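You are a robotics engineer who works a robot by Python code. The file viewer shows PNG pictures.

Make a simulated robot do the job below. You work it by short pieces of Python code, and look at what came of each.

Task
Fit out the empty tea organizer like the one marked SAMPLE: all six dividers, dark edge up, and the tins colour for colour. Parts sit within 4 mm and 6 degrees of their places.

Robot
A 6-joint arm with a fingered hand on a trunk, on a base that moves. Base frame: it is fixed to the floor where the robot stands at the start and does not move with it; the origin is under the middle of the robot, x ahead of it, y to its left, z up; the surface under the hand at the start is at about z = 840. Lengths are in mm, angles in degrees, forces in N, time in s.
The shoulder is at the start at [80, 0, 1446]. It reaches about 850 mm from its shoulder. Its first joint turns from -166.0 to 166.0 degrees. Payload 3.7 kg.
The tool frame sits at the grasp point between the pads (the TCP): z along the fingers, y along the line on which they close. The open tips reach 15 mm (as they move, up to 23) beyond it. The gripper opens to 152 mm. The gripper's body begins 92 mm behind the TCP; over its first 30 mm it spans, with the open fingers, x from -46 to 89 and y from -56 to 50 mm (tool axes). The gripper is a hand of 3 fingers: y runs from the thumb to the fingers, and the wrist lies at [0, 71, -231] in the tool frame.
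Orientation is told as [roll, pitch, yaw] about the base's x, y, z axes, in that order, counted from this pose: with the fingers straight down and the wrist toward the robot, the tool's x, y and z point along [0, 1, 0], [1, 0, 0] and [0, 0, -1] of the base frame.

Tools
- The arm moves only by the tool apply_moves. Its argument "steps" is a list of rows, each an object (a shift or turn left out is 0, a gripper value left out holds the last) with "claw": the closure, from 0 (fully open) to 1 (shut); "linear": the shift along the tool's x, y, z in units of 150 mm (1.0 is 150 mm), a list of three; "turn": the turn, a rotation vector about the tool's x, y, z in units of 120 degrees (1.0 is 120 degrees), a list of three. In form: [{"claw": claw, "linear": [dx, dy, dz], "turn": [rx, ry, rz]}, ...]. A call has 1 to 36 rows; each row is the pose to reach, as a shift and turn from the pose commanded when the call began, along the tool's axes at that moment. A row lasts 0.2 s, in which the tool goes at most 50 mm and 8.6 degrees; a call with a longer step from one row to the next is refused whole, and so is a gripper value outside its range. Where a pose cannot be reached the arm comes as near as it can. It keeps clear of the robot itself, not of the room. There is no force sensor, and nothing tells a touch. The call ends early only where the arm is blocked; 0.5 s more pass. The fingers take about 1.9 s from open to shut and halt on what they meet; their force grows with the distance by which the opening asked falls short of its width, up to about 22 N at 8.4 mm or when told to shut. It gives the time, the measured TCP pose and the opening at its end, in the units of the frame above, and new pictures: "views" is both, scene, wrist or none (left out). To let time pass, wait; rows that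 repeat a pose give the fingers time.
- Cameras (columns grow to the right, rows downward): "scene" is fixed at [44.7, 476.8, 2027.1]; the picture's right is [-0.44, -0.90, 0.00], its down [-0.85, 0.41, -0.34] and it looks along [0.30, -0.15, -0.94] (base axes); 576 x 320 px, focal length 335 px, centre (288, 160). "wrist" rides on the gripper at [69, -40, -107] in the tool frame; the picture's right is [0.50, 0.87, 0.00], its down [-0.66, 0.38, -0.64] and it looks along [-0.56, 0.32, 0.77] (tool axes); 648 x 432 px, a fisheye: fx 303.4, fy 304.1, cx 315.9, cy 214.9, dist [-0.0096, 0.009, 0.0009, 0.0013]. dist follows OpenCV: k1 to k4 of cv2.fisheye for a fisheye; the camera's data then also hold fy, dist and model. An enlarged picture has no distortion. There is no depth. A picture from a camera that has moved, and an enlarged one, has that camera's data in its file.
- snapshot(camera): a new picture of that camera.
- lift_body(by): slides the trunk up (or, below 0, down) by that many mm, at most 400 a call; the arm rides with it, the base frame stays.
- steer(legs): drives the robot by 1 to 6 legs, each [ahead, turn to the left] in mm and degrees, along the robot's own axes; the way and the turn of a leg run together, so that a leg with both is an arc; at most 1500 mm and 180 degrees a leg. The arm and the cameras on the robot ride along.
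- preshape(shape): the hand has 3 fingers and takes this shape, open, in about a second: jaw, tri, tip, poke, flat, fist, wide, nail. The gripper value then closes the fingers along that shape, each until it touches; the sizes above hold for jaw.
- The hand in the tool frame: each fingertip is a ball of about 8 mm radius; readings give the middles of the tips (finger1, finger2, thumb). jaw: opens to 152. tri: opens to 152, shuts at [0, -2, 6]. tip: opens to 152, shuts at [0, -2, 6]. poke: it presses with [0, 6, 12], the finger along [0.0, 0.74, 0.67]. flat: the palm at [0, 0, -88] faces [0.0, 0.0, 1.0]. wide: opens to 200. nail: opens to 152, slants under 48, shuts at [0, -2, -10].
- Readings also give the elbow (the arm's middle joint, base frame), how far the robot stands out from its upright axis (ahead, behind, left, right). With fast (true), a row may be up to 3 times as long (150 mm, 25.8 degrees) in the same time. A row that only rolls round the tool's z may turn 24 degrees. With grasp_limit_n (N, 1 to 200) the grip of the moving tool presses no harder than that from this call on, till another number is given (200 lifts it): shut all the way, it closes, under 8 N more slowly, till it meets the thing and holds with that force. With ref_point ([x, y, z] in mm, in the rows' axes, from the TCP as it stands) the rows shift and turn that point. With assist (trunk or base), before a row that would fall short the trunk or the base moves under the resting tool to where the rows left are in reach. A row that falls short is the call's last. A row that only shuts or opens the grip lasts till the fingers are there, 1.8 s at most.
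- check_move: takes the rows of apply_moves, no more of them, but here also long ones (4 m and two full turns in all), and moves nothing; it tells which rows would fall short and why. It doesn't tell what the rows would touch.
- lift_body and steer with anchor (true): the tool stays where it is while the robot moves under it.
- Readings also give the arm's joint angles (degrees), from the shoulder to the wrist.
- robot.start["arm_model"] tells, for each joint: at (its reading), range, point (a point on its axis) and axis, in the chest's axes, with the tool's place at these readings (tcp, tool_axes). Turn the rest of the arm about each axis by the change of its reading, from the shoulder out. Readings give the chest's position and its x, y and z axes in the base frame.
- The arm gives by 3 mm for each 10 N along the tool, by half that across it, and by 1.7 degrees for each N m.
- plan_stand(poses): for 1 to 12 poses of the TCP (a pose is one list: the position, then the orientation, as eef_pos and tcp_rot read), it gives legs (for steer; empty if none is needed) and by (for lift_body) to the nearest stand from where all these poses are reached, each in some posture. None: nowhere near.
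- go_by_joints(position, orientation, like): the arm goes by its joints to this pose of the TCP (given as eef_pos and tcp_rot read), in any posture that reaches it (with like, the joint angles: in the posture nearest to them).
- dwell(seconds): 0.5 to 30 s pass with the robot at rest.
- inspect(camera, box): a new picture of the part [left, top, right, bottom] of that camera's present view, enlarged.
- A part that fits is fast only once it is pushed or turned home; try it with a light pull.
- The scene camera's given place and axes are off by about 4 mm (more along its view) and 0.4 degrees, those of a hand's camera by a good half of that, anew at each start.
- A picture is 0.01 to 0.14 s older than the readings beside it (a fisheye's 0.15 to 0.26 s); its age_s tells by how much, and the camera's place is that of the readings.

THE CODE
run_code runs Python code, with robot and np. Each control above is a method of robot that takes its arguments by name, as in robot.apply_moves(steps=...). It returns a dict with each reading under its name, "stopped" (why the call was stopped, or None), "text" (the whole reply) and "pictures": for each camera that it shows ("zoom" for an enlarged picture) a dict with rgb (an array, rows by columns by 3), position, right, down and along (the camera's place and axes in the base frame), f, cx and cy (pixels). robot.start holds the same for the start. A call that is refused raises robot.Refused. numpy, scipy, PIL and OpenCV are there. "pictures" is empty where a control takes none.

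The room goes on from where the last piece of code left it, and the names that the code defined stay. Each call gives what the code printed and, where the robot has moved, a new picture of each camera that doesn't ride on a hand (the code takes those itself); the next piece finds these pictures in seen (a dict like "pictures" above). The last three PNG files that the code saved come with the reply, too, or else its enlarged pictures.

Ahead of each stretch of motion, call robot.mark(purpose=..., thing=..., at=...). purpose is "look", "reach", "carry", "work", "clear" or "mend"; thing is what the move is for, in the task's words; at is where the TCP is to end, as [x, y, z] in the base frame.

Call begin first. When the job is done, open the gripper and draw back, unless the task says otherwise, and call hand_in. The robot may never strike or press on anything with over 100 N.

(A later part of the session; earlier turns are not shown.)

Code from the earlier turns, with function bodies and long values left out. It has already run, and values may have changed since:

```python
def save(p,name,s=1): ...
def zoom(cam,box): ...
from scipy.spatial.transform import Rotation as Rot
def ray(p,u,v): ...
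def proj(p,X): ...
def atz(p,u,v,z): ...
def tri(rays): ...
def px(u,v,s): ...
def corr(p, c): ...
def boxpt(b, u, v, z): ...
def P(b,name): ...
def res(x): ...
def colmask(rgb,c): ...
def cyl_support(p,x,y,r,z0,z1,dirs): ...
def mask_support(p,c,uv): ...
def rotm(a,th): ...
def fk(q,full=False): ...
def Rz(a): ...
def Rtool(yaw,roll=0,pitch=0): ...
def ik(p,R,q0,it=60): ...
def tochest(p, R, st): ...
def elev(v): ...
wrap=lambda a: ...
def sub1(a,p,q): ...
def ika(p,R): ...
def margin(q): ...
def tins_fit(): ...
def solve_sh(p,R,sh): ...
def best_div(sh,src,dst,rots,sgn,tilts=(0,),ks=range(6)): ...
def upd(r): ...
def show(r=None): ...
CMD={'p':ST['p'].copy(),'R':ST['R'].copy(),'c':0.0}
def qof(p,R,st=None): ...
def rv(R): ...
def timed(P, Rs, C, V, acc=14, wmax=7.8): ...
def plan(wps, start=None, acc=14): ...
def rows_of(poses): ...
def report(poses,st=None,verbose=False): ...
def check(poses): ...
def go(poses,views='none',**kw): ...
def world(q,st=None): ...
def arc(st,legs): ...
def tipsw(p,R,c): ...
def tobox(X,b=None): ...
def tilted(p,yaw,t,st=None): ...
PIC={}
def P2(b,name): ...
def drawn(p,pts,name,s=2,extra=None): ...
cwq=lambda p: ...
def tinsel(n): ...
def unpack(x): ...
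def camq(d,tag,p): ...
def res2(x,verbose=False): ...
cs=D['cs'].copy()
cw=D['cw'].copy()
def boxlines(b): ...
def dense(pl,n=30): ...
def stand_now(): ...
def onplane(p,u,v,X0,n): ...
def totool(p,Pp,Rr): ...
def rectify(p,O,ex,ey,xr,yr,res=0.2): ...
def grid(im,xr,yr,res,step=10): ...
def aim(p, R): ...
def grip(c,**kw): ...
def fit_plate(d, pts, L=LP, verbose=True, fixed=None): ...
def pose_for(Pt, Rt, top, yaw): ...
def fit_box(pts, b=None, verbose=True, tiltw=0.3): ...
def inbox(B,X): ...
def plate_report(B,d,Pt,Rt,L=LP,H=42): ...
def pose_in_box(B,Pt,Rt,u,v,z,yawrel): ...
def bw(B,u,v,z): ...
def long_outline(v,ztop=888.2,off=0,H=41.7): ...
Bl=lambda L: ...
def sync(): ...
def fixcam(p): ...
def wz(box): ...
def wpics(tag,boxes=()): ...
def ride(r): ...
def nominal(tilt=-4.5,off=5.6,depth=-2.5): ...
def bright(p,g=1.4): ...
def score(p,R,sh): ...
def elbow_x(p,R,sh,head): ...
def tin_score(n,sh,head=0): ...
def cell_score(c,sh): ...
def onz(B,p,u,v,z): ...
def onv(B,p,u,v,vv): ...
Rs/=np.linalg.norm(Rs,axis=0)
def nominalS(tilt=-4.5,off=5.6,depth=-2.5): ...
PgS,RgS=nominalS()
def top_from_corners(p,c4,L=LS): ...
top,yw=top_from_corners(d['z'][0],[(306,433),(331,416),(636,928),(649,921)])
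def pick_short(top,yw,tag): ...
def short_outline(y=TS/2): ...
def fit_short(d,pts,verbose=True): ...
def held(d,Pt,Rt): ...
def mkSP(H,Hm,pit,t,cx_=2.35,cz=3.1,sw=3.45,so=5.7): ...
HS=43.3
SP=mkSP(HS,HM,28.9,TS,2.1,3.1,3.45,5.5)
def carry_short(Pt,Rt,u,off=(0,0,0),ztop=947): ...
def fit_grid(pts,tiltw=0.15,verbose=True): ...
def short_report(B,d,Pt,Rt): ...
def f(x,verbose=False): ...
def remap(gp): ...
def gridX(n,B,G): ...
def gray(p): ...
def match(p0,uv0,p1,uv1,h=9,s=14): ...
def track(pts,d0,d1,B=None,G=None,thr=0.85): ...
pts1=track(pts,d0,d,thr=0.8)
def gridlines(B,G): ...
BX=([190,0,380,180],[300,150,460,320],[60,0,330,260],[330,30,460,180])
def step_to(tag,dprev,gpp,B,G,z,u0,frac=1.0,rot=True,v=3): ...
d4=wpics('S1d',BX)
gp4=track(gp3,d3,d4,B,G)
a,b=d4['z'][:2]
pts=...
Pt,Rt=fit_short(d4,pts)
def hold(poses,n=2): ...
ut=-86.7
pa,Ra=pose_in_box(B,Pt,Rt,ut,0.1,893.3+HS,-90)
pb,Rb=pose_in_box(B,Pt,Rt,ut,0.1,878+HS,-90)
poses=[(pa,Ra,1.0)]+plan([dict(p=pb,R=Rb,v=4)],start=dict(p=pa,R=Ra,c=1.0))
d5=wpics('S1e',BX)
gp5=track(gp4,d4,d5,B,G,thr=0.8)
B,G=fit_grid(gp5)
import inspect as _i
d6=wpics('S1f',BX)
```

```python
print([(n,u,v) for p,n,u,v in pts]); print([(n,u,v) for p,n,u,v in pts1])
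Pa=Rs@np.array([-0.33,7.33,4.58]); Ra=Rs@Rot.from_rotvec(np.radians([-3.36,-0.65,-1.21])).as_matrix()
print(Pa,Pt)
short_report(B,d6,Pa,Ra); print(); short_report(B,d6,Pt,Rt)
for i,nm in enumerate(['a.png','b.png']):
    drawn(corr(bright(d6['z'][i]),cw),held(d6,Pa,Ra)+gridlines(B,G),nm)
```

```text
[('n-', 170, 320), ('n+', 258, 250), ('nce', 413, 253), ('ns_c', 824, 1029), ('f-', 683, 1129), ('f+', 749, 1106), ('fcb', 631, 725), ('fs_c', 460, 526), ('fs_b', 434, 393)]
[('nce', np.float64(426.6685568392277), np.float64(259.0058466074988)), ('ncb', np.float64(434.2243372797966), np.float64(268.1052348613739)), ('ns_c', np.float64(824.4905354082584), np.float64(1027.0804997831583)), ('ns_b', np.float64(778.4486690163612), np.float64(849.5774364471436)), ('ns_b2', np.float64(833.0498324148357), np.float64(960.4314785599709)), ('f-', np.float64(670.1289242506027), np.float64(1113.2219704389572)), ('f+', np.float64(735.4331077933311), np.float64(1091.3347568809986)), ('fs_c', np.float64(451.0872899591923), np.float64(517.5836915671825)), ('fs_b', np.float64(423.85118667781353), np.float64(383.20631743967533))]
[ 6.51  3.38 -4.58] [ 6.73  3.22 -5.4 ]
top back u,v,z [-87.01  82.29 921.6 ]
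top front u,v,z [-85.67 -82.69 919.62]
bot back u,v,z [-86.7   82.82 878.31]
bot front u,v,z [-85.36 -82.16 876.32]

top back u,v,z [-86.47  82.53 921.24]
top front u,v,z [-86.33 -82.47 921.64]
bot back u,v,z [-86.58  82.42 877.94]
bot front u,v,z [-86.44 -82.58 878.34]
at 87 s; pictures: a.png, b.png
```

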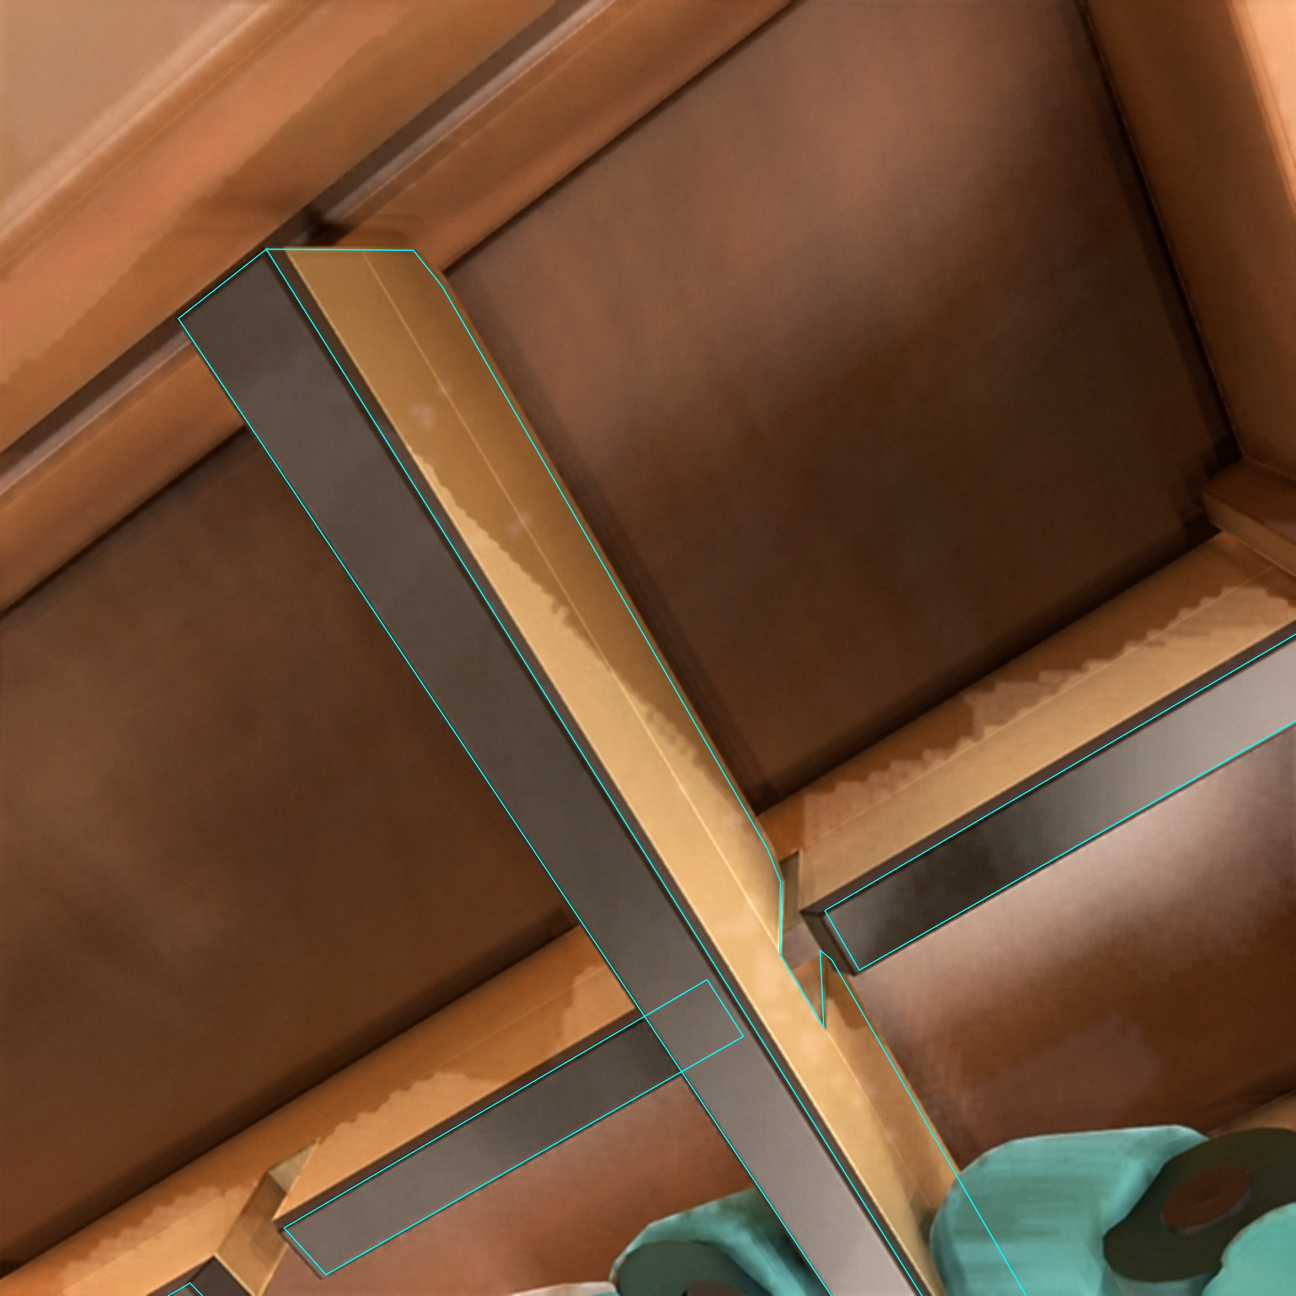

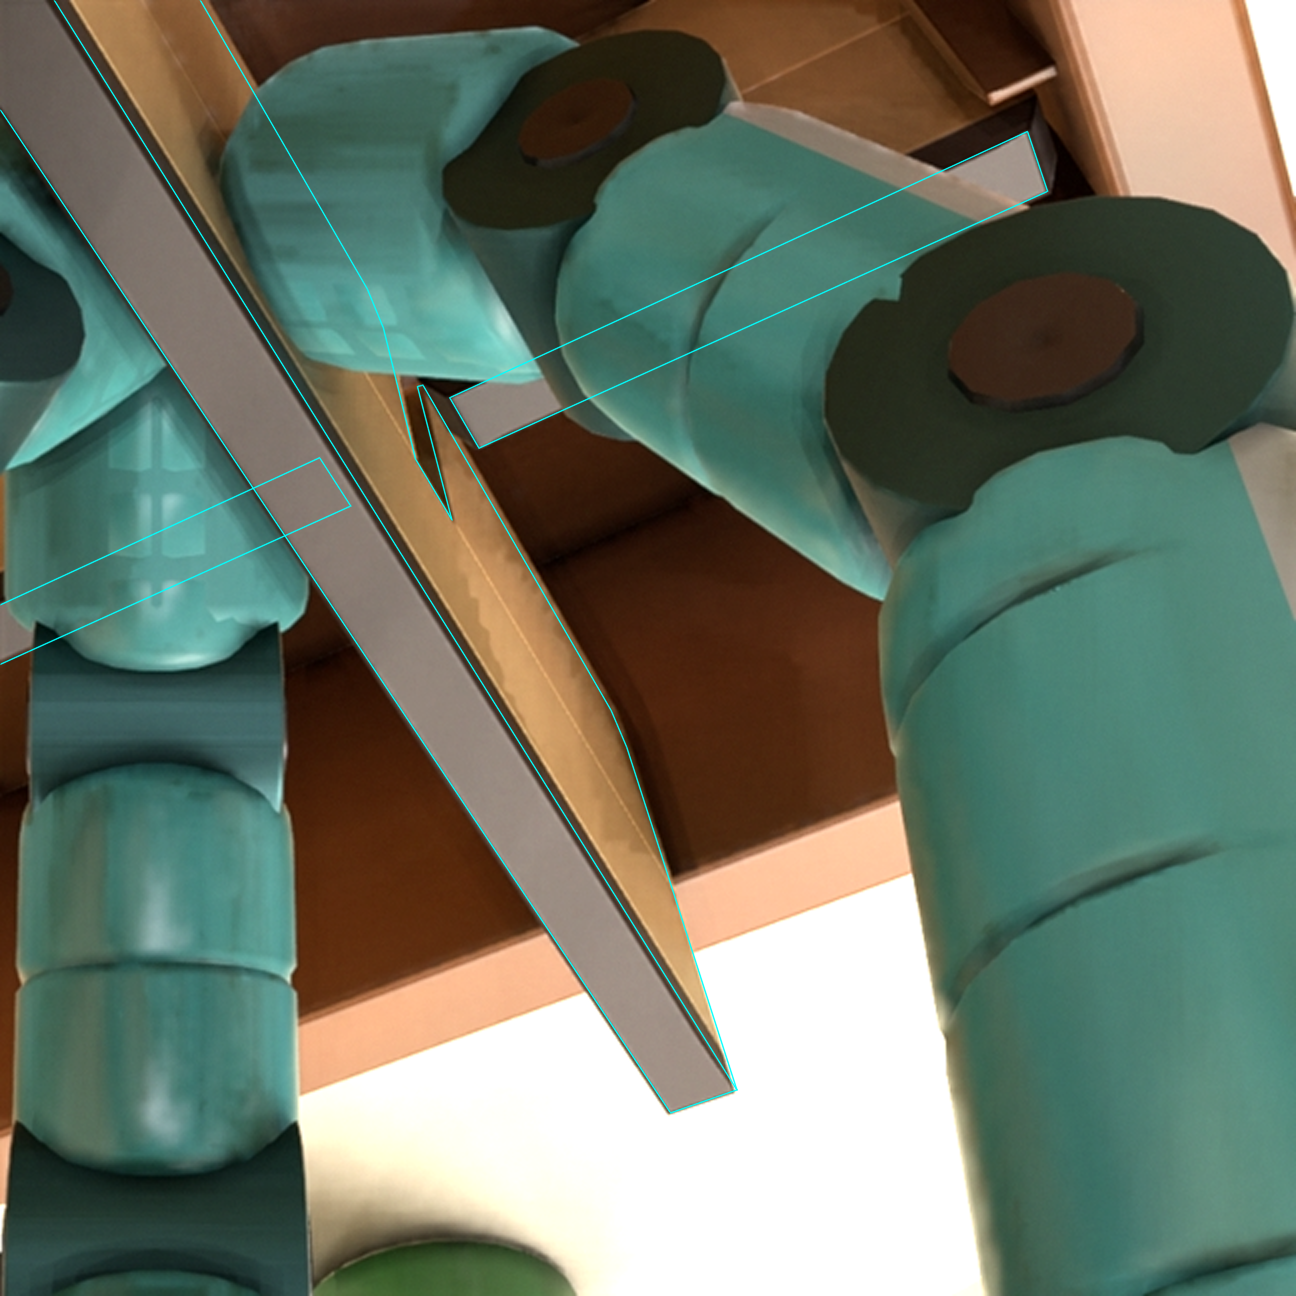

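```python
Pt,Rt=Pa,Ra
p1,R1=pose_in_box(B,Pt,Rt,-86.7,0.0,914,-90)
p2,R2=pose_in_box(B,Pt,Rt,-86.7,0.0,895,-90)
print(p1,p2,rv(R2@CMD['R'].T))
robot.mark(purpose='carry',thing='short divider',at=p2.tolist())
poses=hold(plan([dict(p=p1,R=R1,v=6,r=2),dict(p=p2,R=R2,v=7)]))
report(poses); r=go(poses)
d7=wpics('S1g',BX)
short_report(B,d7,Pt,Rt)
for i,nm in enumerate(['a.png','b.png']):
    drawn(corr(bright(d7['z'][i]),cw),held(d7,Pt,Rt)+gridlines(B,G),nm)
```

```text
[ 512.45 -150.97  908.15] [ 512.53 -150.86  889.15] [-0.23  0.77  0.47]
rows 7 joint margins [ 55.  87.  55. 127.  29.  67.] max step 1.3
err [ 0.6 -0.5  3.3] [ 0.17 -0.29 -0.18]
t 88.5 pos [513.1, -151.4, 892.4] rot [2.9, -0.5, -163.4] w 1.3 stopped None
 q [108.7, 37.2, 0.0, 57.5, 37.6, -82.2, 102.7] base [133.3, 205.2, 49.9] chest [133.6, 204.6, 1386.8]
 tips [[12.1, 7.2, 4.8], [-5.8, 2.4, 5.0], [-0.2, -4.9, 6.3]]
top back u,v,z [-86.7  82.5 895. ]
top front u,v,z [-86.7 -82.5 895. ]
bot back u,v,z [-86.7  82.5 851.7]
bot front u,v,z [-86.7 -82.5 851.7]
at 89 s; pictures: scene, a.png, b.png
```

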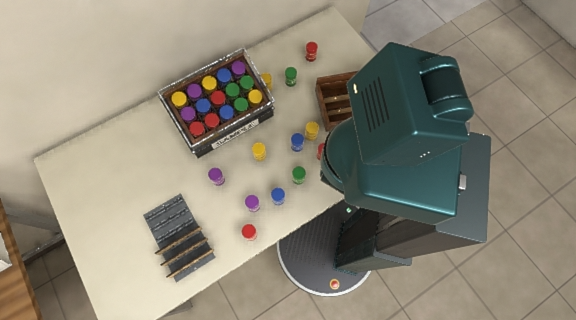

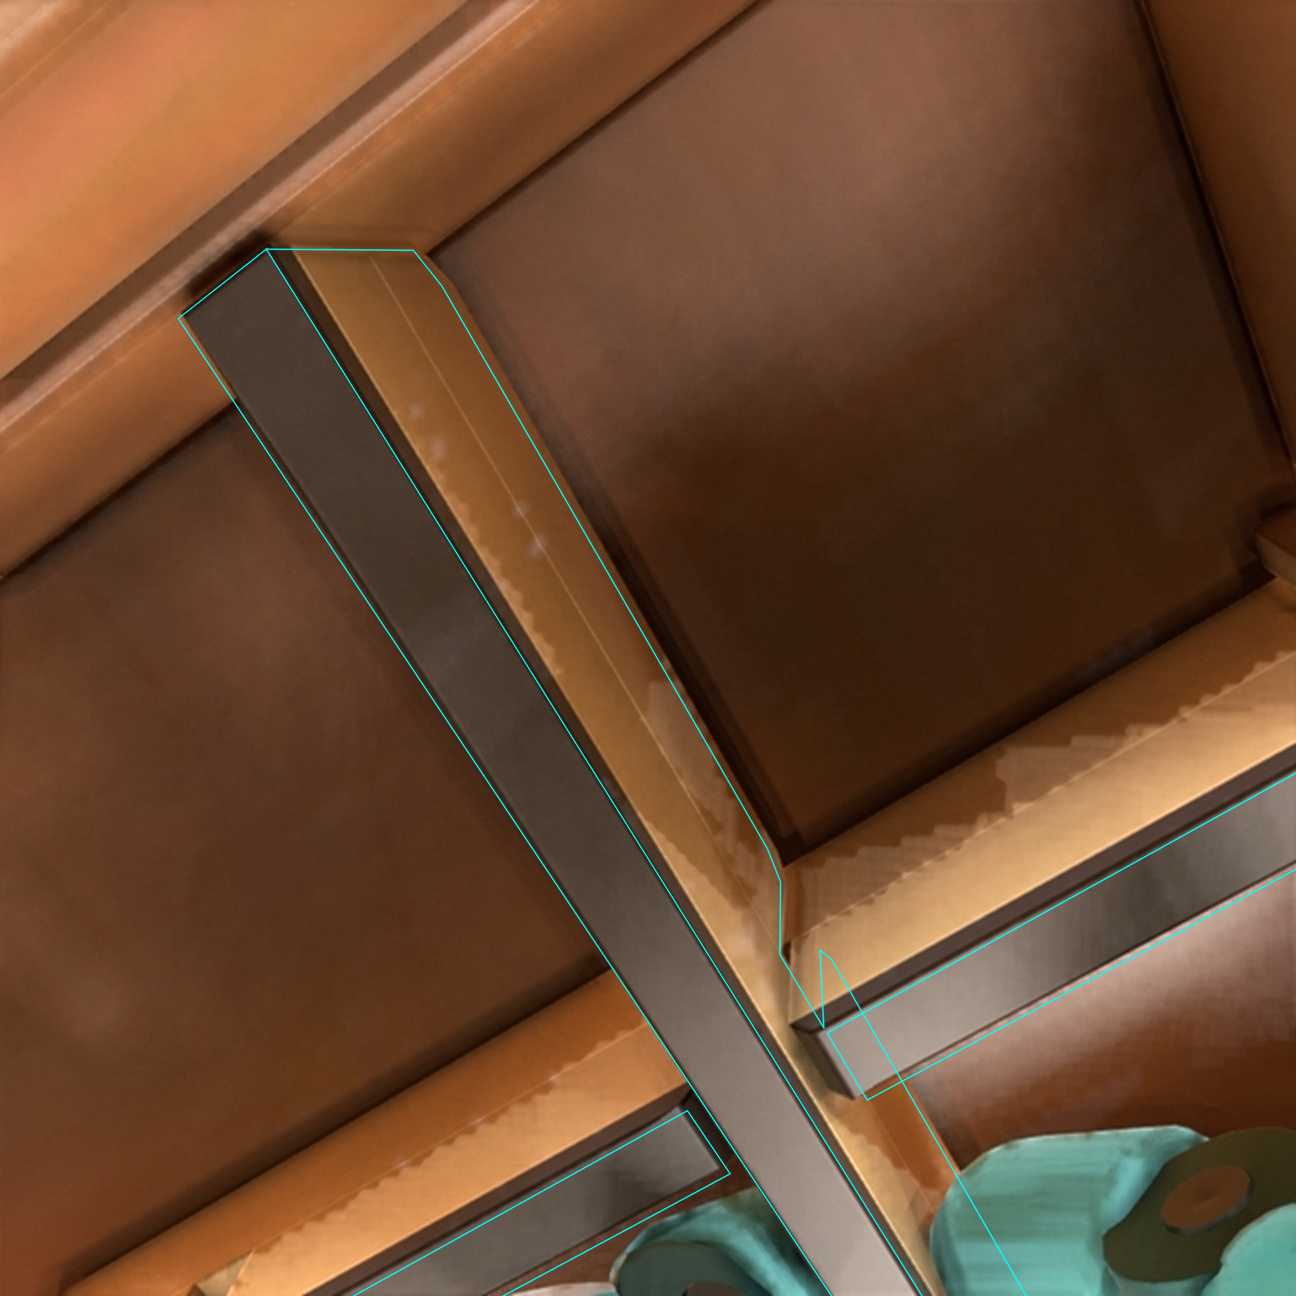

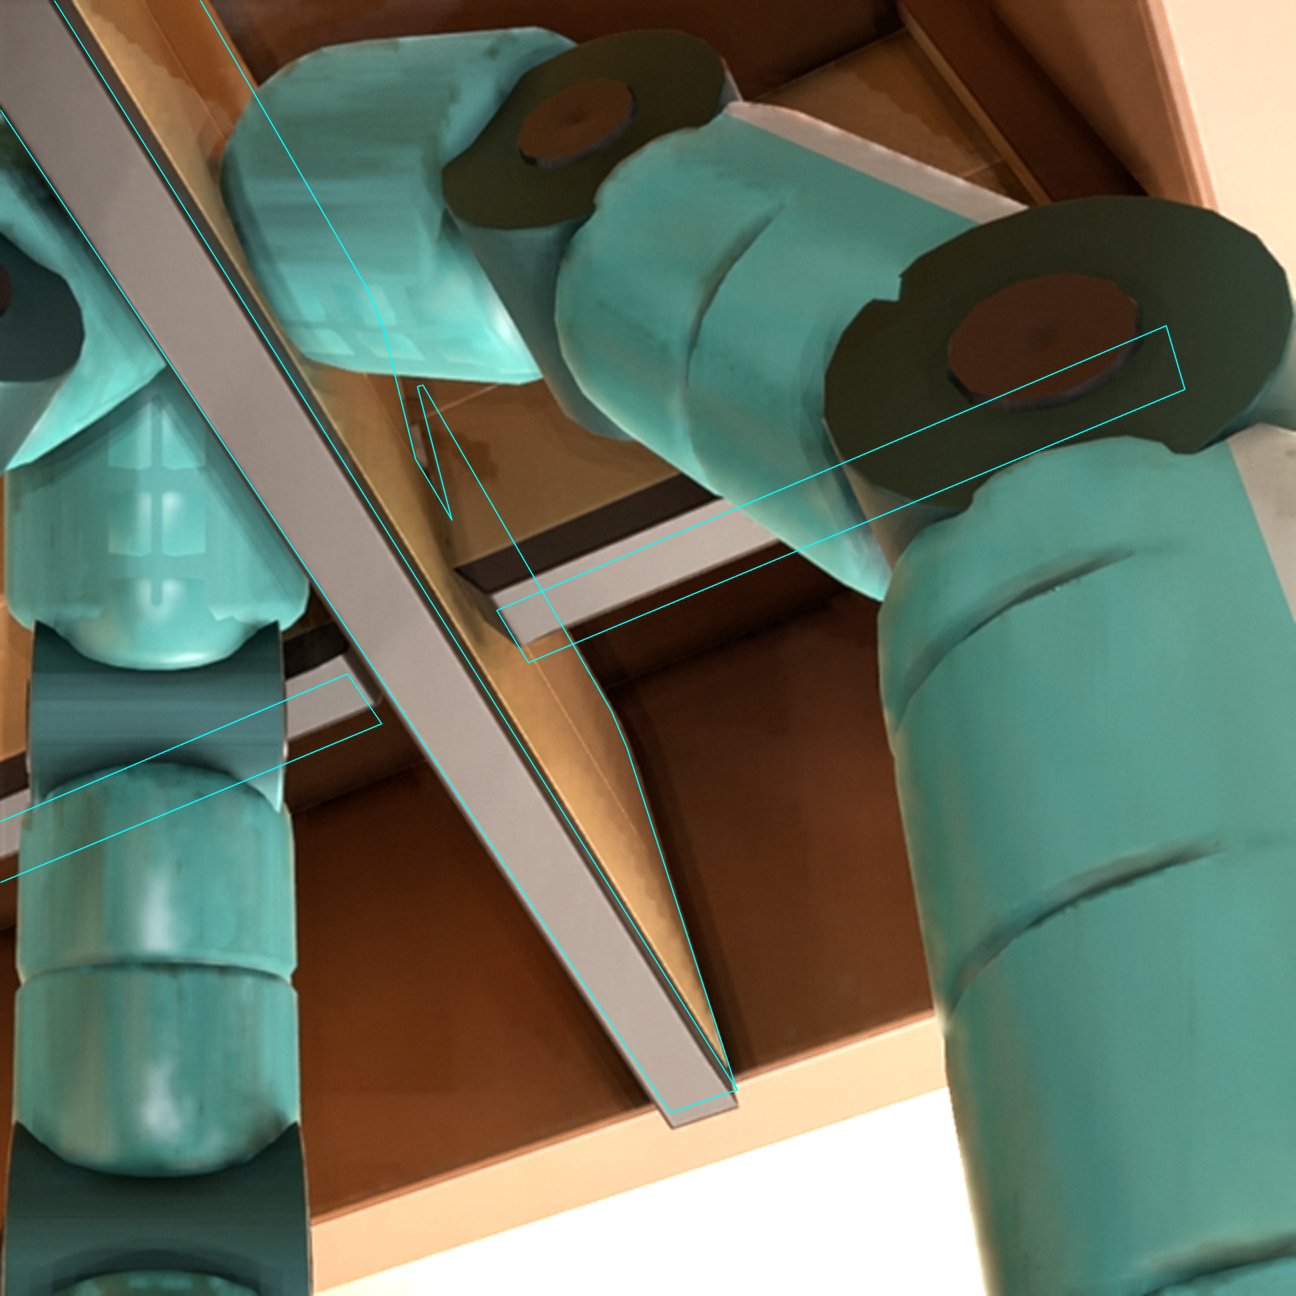

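```python
za,zb=d7['z'][0],d7['z'][1]
gp7=[(za,('B',-92.45,.97),822,1030),(za,('B',-92.45,-.97),855,1096),(za,('B',-80.95,.97),683,1107),(za,('B',-80.95,-.97),722,1166),(zb,('F',-92.45,.97),491,596),(zb,('F',-92.45,-.97),521,645),(zb,('F',-80.95,.97),343,658),(zb,('F',-80.95,-.97),374,706)]
Pb,Rb_=fit_short(d7,[(za,'n-',182,317),(za,'n+',269,250),(za,'nce',413,250),(zb,'f-',673,1128),(zb,'f+',738,1107),(zb,'fcb',617,720)])
for i,nm in [(2,'a.png'),(3,'b.png')]:
    drawn(corr(bright(d7['z'][i]),cw),held(d7,Pb,Rb_)+gridlines(B,G),nm)
save(bright(wz([270,90,340,160]),1.6),'c.png',2)
```

```text
plate in hand [-0.11  7.5   5.87] [-3.3  -0.68 -1.41] res [-1.4  1.   0.2 -0.6  2.2 -0.1 -0.1 -0.1  1.  -1.1 -1.1  1.5] sd [0.09 0.16 0.36 0.39 0.28 0.08]
at 89 s; pictures: a.png, b.png, c.png
```

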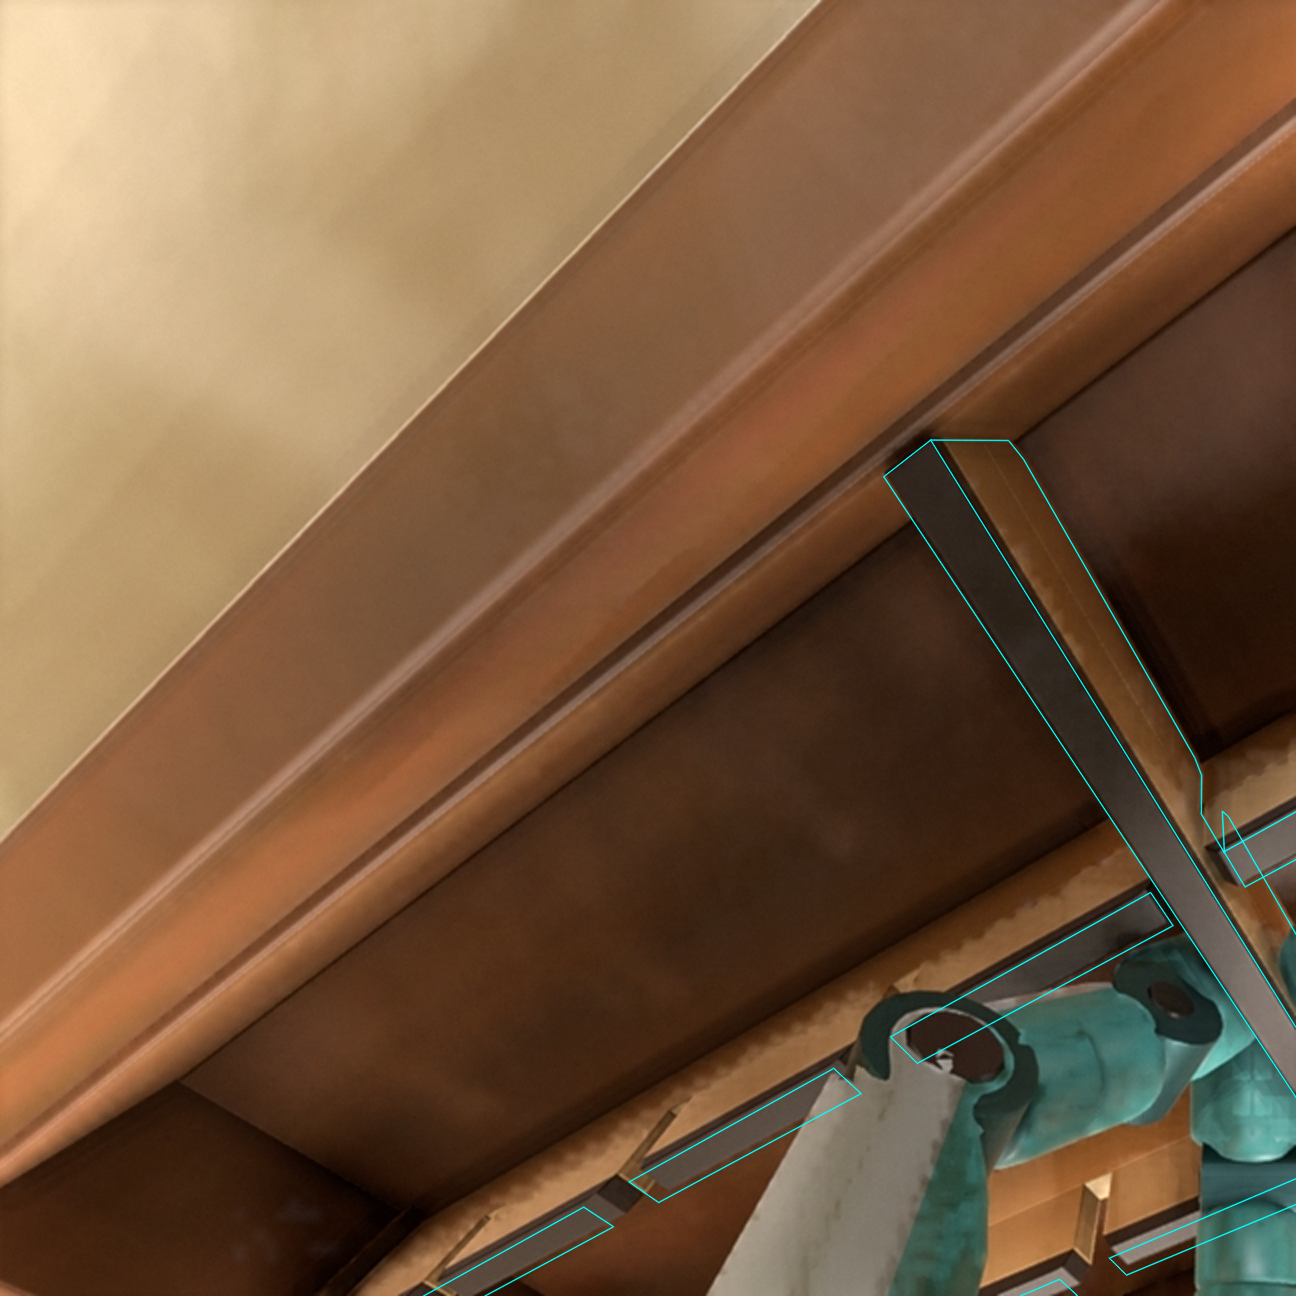

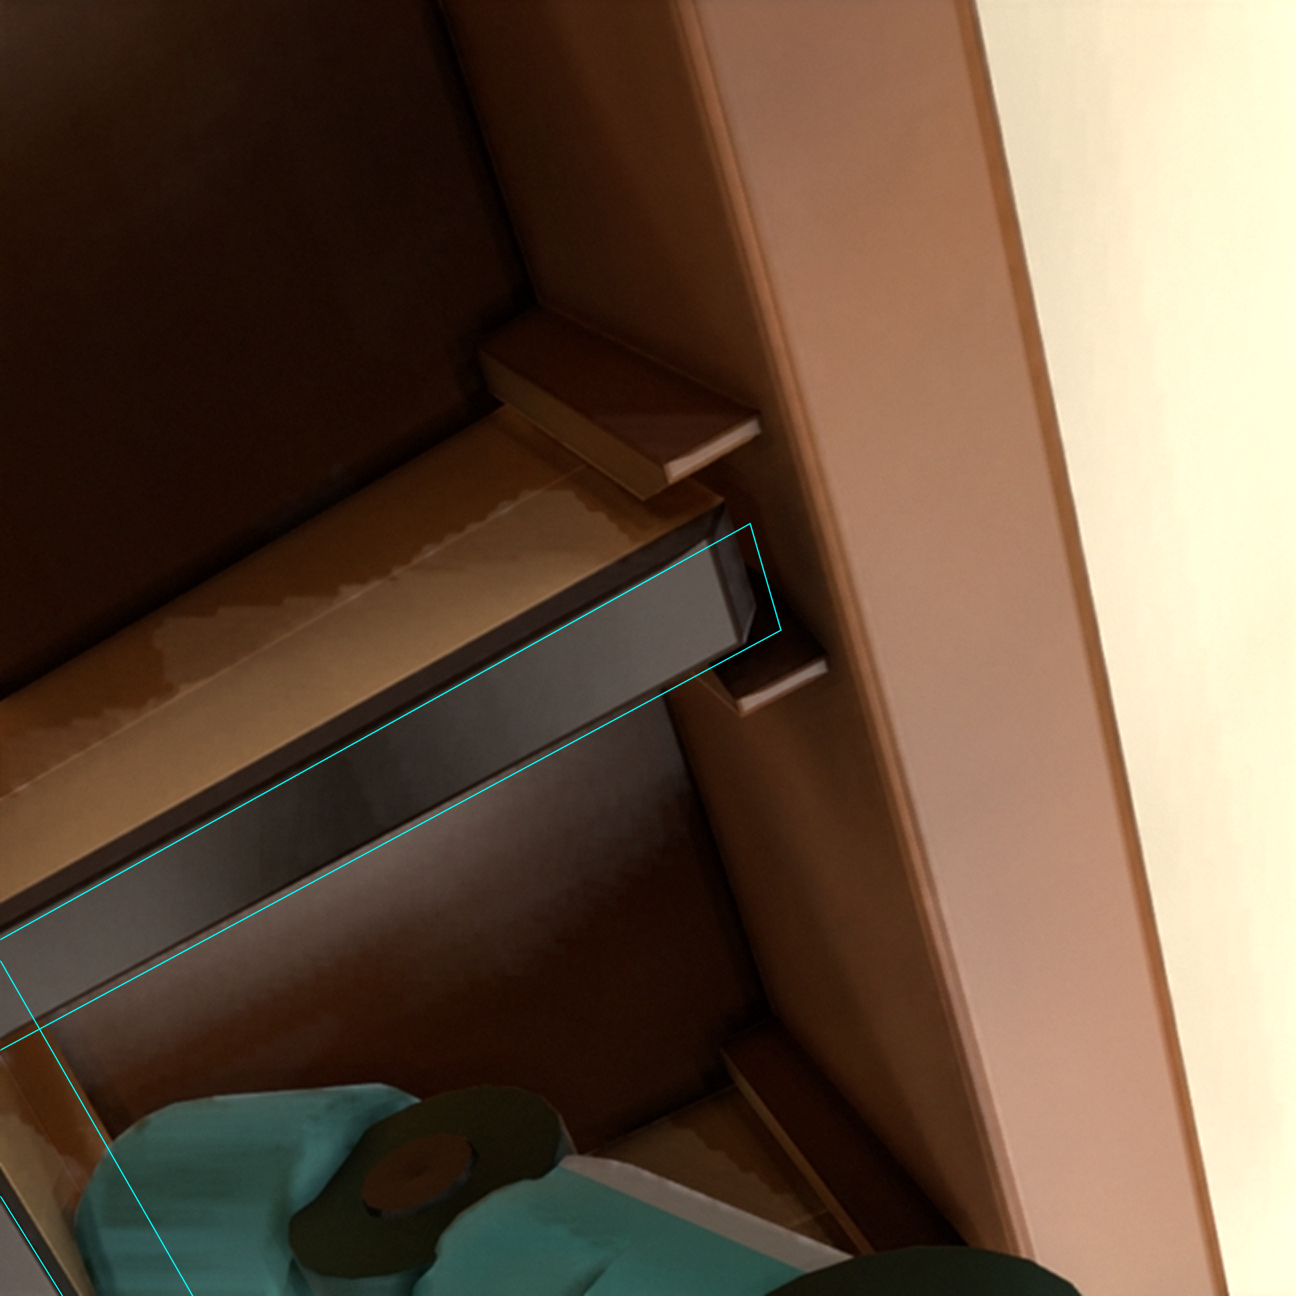

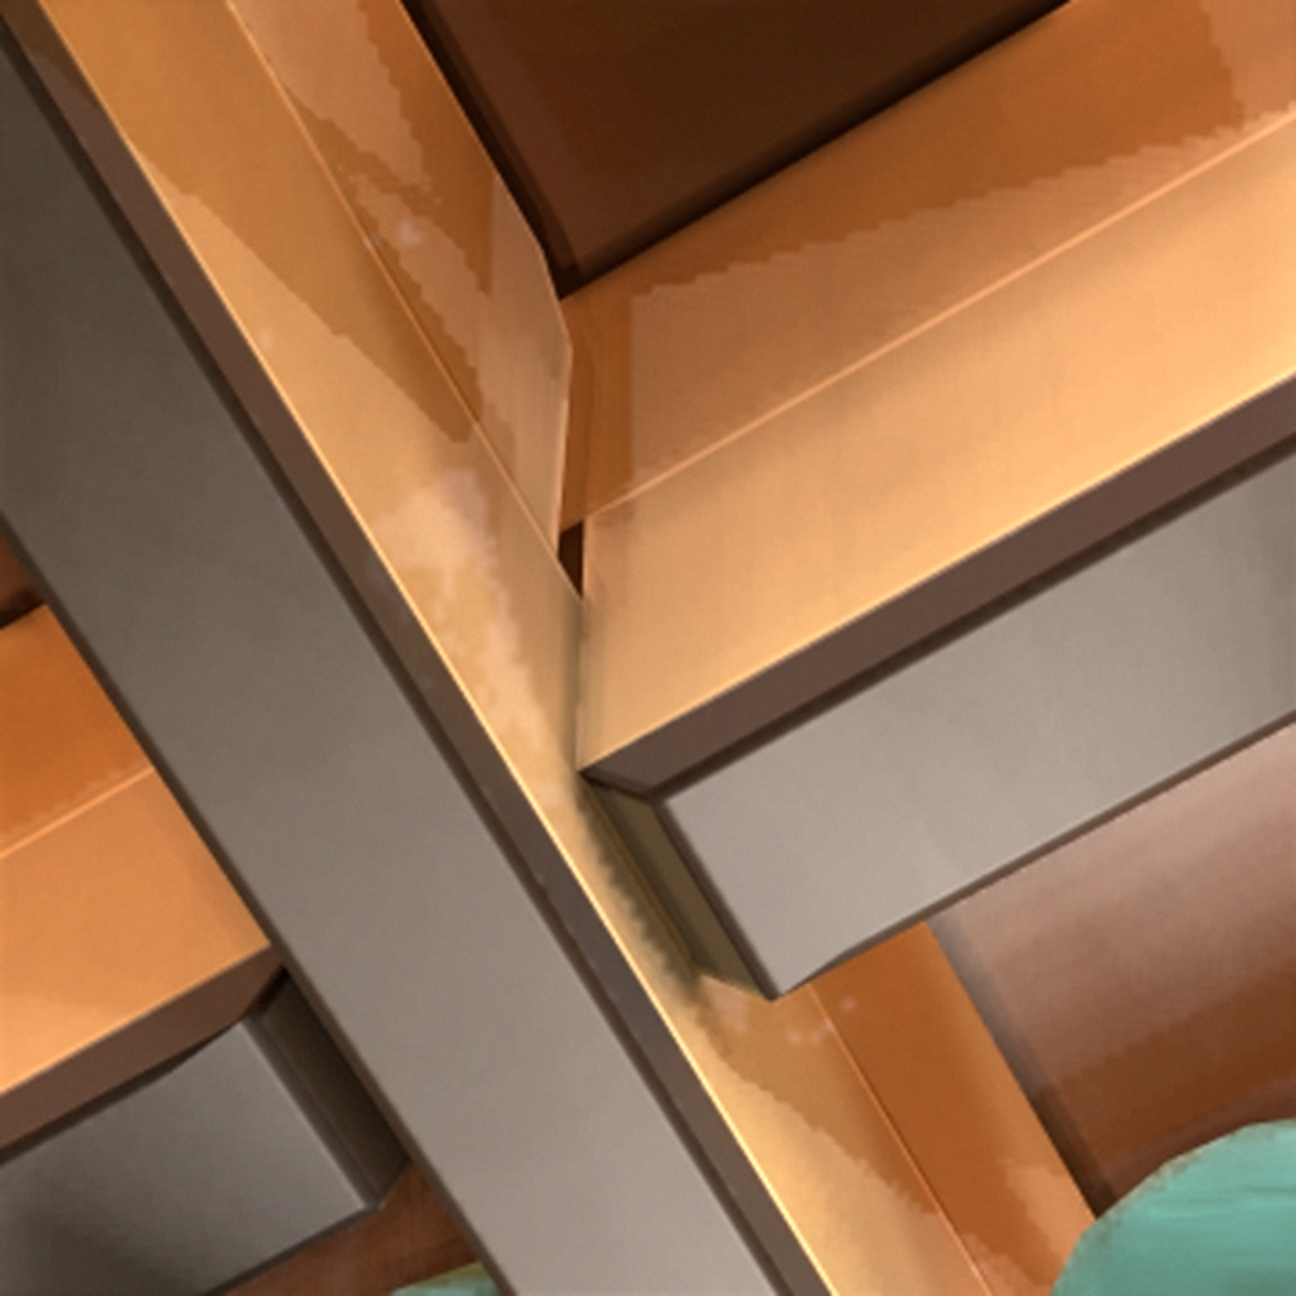

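```python
pr=CMD['p']+[0,0,4]
robot.mark(purpose='clear',thing='short divider',at=pr.tolist())
r=go([(CMD['p']+[0,0,2],CMD['R'],0.95),(pr,CMD['R'],0.90),(pr,CMD['R'],0.90),(pr,CMD['R'],0.90)])
d8=wpics('S1h',BX)
for i,nm in enumerate(['a.png','b.png']):
    drawn(corr(bright(d8['z'][i]),cw),gridlines(B,G),nm)
```

```text
err [ 1.2 -1.3  1.4] [ 0.07 -0.32 -0.28]
t 89.8 pos [513.7, -152.2, 894.5] rot [3.0, -0.5, -163.5] w 19.5 stopped None
 q [108.7, 37.2, 0.0, 58.2, 37.6, -82.7, 103.0] base [133.2, 205.2, 49.9] chest [134.1, 204.3, 1386.0]
 tips [[18.2, 11.3, 6.0], [-11.5, 6.1, 4.5], [-0.4, -15.7, 6.9]]
at 90 s; pictures: scene, a.png, b.png
```

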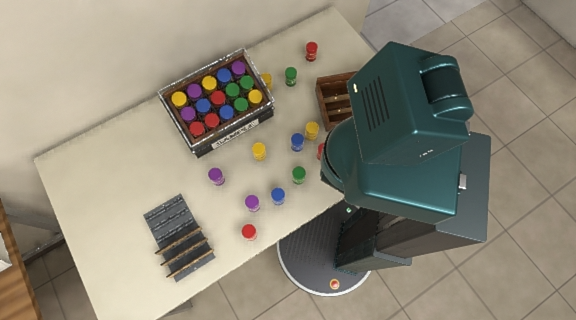

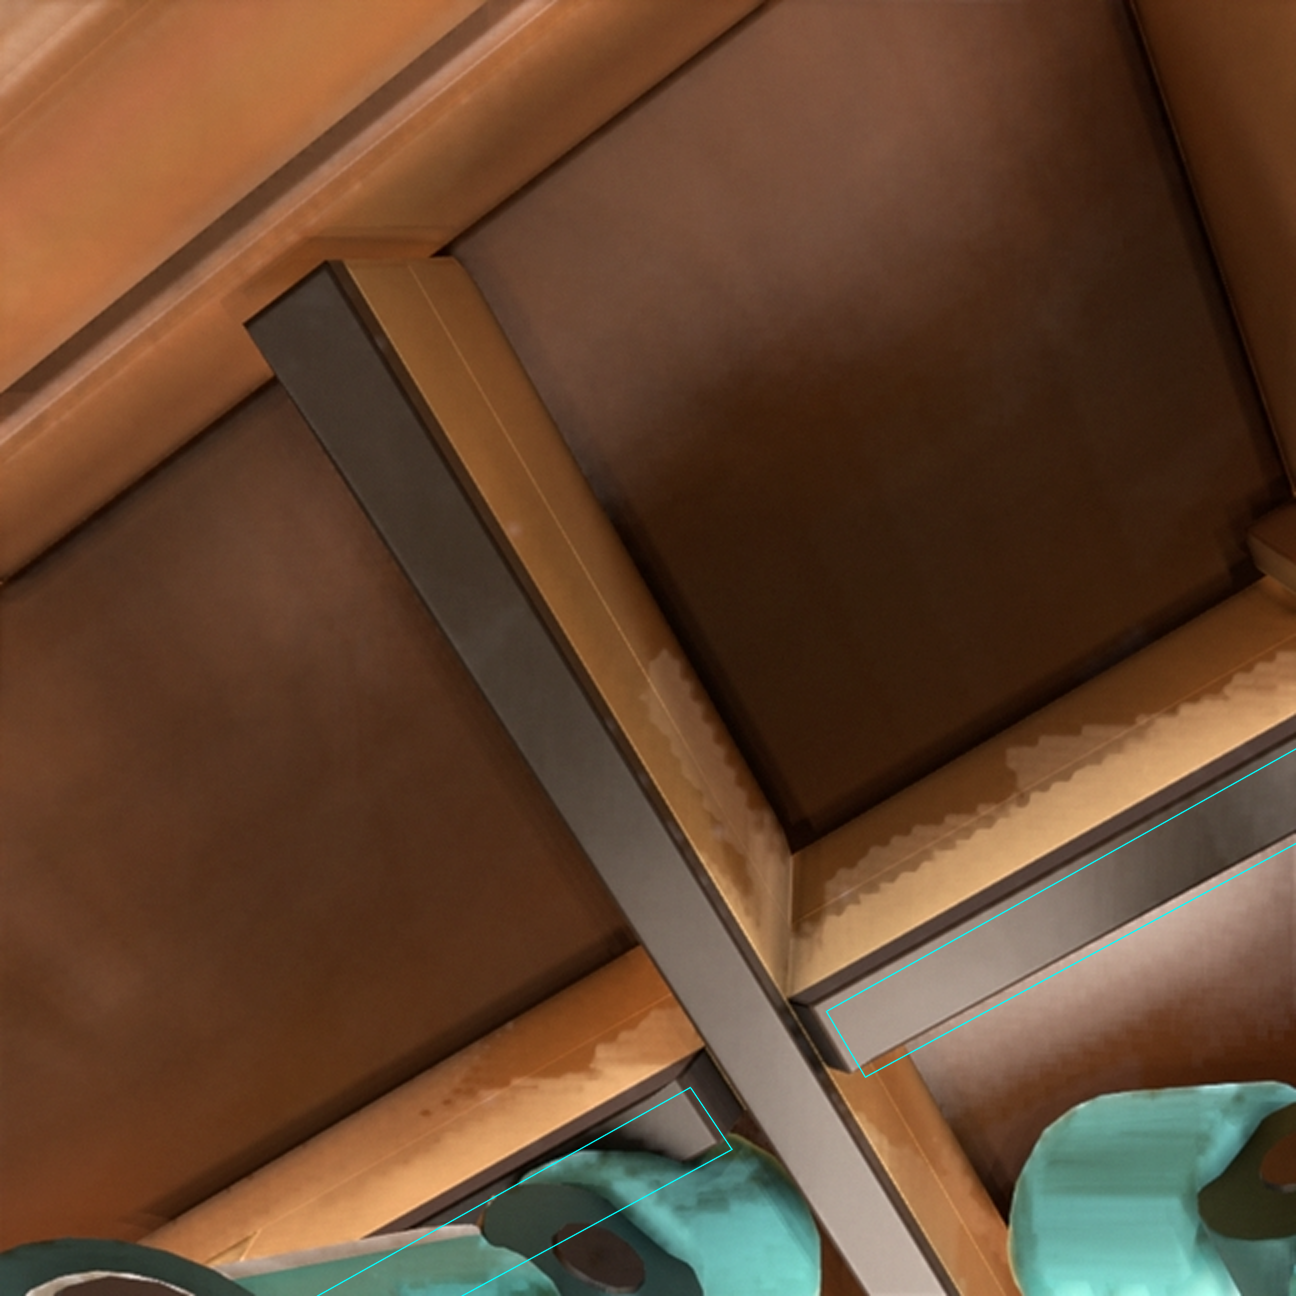

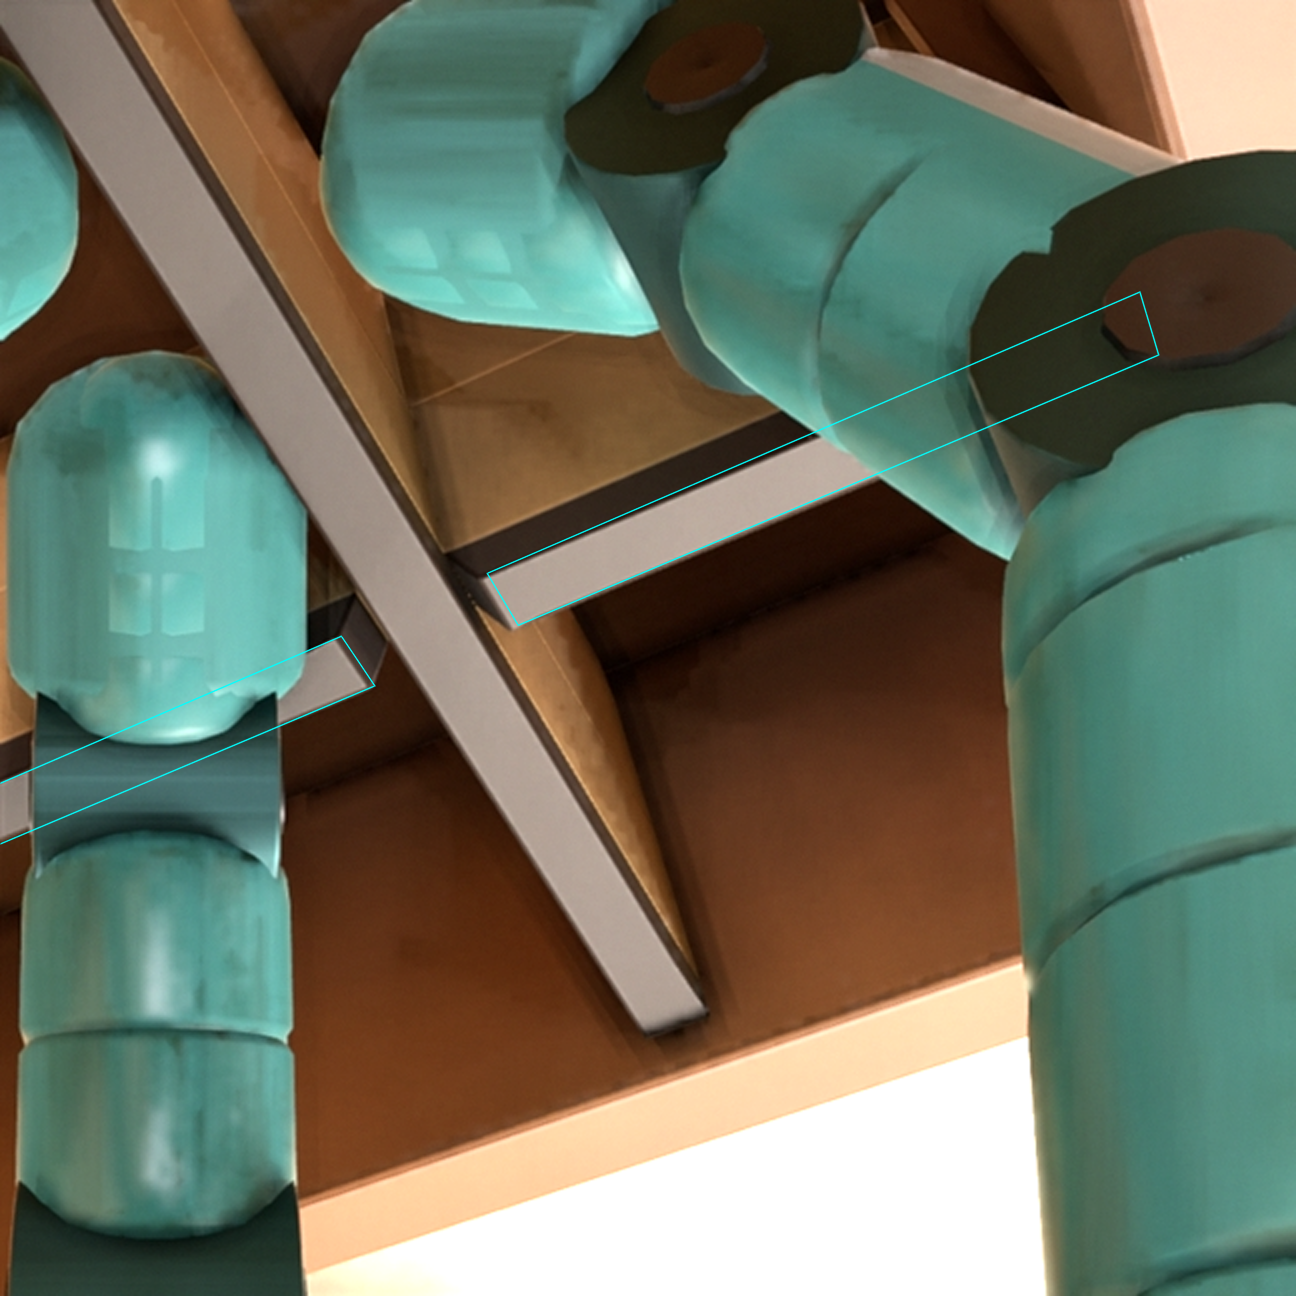

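```python
print('S1 top',top,yw, PIC['S1pre']['p'],PIC['S1grip']['p'])
def to_rack(topS,first):
    pg,Rg_=pose_for(PgS,RgS,topS,6.8)
    p0=CMD['p']
    poses=plan([dict(p=p0+[0,0,22],c=0.90,v=16,r=8),dict(p=[p0[0]-6,p0[1]+8,962],c=0.83,r=34)]+first+[dict(p=[466,480,965],yaw=-97,r=110),dict(p=pg+[0,0,66],R=Rg_,r=25),dict(p=pg+[0,0,36],R=Rg_,v=20)])
    return pg,hold(poses)
topS=np.array([329,750,884.8])
pg,poses=to_rack(topS,[dict(p=[474,90,965],yaw=-160,r=90)])
report(poses,verbose=True); check(poses)
```

```text
S1 top [416.08 760.35 884.83] 6.985103310590293 [409.95 761.36 917.07] [410.73 759.7  881.9 ]
[ 513. -151.  903.] [   3.   -1. -163.] 0.9 [109.  37.  61.  37. -85. 104.]
[ 512. -150.  922.] [   3.   -1. -163.] 0.89 [109.  37.  65.  37. -88. 107.]
[ 507. -141.  951.] [   3.   -1. -163.] 0.85 [109.  36.  73.  37. -94. 111.]
[ 501. -104.  962.] [   2.   -1. -163.] 0.83 [107.  31.  86.  37. -99. 117.]
[495. -61. 963.] [   2.   -1. -162.] 0.83 [ 105.   25.   96.   38. -102.  121.]
[489. -17. 964.] [   1.   -0. -161.] 0.83 [ 102.   19.  105.   38. -104.  126.]
[483.  27. 964.] [   1.   -0. -161.] 0.83 [  98.   14.  113.   38. -105.  130.]
[478.  71. 965.] [   0.   -0. -158.] 0.83 [  94.   10.  120.   37. -106.  133.]
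[475. 115. 965.] [   0.   -0. -154.] 0.83 [  89.    6.  125.   37. -107.  135.]
[473. 159. 965.] [   0.   -0. -149.] 0.83 [  82.    3.  129.   37. -107.  136.]
[472. 204. 965.] [   0.    0. -142.] 0.83 [  75.    0.  132.   37. -108.  136.]
[471. 248. 965.] [   0.    0. -134.] 0.83 [  66.   -1.  134.   36. -107.  137.]
[470. 292. 965.] [   0.    0. -127.] 0.83 [  57.   -1.  134.   35. -106.  139.]
[469. 337. 965.] [   0.    0. -120.] 0.83 [  48.   -1.  133.   34. -105.  140.]
[468. 381. 965.] [   0.   -0. -113.] 0.83 [  39.    1.  131.   33. -104.  141.]
[464. 425. 965.] [   0.   -0. -106.] 0.83 [  30.    3.  128.   32. -103.  141.]
[456. 469. 964.] [  0.  -0. -99.] 0.83 [  23.    6.  125.   32. -102.  141.]
[443. 511. 962.] [  1.  -0. -92.] 0.83 [  15.    8.  121.   31. -101.  141.]
[427. 552. 960.] [  1.  -1. -85.] 0.83 [   8.   11.  117.   30. -100.  140.]
[407. 592. 958.] [  2.  -1. -79.] 0.83 [  1.  13. 113.  29. -98. 139.]
[386. 631. 955.] [  2.  -1. -73.] 0.83 [ -5.  17. 108.  29. -96. 137.]
[366. 670. 953.] [  3.  -2. -66.] 0.83 [-10.  20. 101.  29. -94. 134.]
[345. 709. 950.] [  3.  -2. -60.] 0.83 [-15.  25.  93.  29. -92. 131.]
[329. 740. 946.] [  4.  -2. -55.] 0.83 [-18.  29.  86.  29. -89. 128.]
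[324. 749. 927.] [  4.  -2. -53.] 0.83 [-19.  29.  81.  29. -85. 125.]
[324. 749. 918.] [  4.  -2. -53.] 0.83 [-19.  29.  79.  29. -84. 124.]
[324. 749. 918.] [  4.  -2. -53.] 0.83 [-19.  29.  79.  29. -84. 124.]
[324. 749. 918.] [  4.  -2. -53.] 0.83 [-19.  29.  79.  29. -84. 124.]
rows 28 joint margins [ 55.  65.  13. 126.   7.  31.] max step 12.1
every row is in reach
fingertips at the last pose, as now bent (base frame): [[345.0, 751.0, 914.0], [319.0, 738.0, 914.0], [315.0, 761.0, 912.0]]
at 90 s; pictures: scene
```

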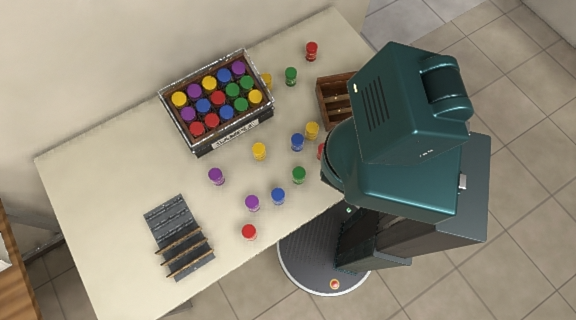

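```python
robot.mark(purpose='clear',thing='short divider',at=poses[2][0].tolist())
zs=zoom('scene',[130,180,240,290])
qs=corr(zs,cs)
drawn(qs,[np.array([c+Rz(6.9)@[0,s*82.5,0] for s in(-1,1)]) for c in np.array([[329,750,884.8],[286,745,884.8],[243,740,884.8]])],'c.png',1.5)
robot.mark(purpose='reach',thing='short divider',at=pg.tolist())
r=go(poses)
d=wpics('S2pre',([130,0,560,330],))
drawn(corr(bright(d['z'][0]),cw),[np.array([topS+Rz(6.9)@[a*2.95,s*82.5,0] for a,s in[(1,1),(1,-1),(-1,-1),(-1,1),(1,1)]])],'a.png')
```

```text
err [-1.5  1.9  0.6] [ 0.18  0.01 -0.12]
t 95.6 pos [322.2, 751.3, 918.5] rot [4.0, -2.1, -53.4] w 24.9 stopped None
 q [-19.2, 29.0, 0.0, 78.7, 29.5, -83.2, 124.1] base [133.2, 205.2, 49.9] chest [133.4, 204.3, 1386.5]
 tips [[18.3, 11.1, 5.7], [-19.0, 10.8, 6.3], [0.3, -20.9, 7.1]]
at 96 s; pictures: scene, c.png, a.png
```

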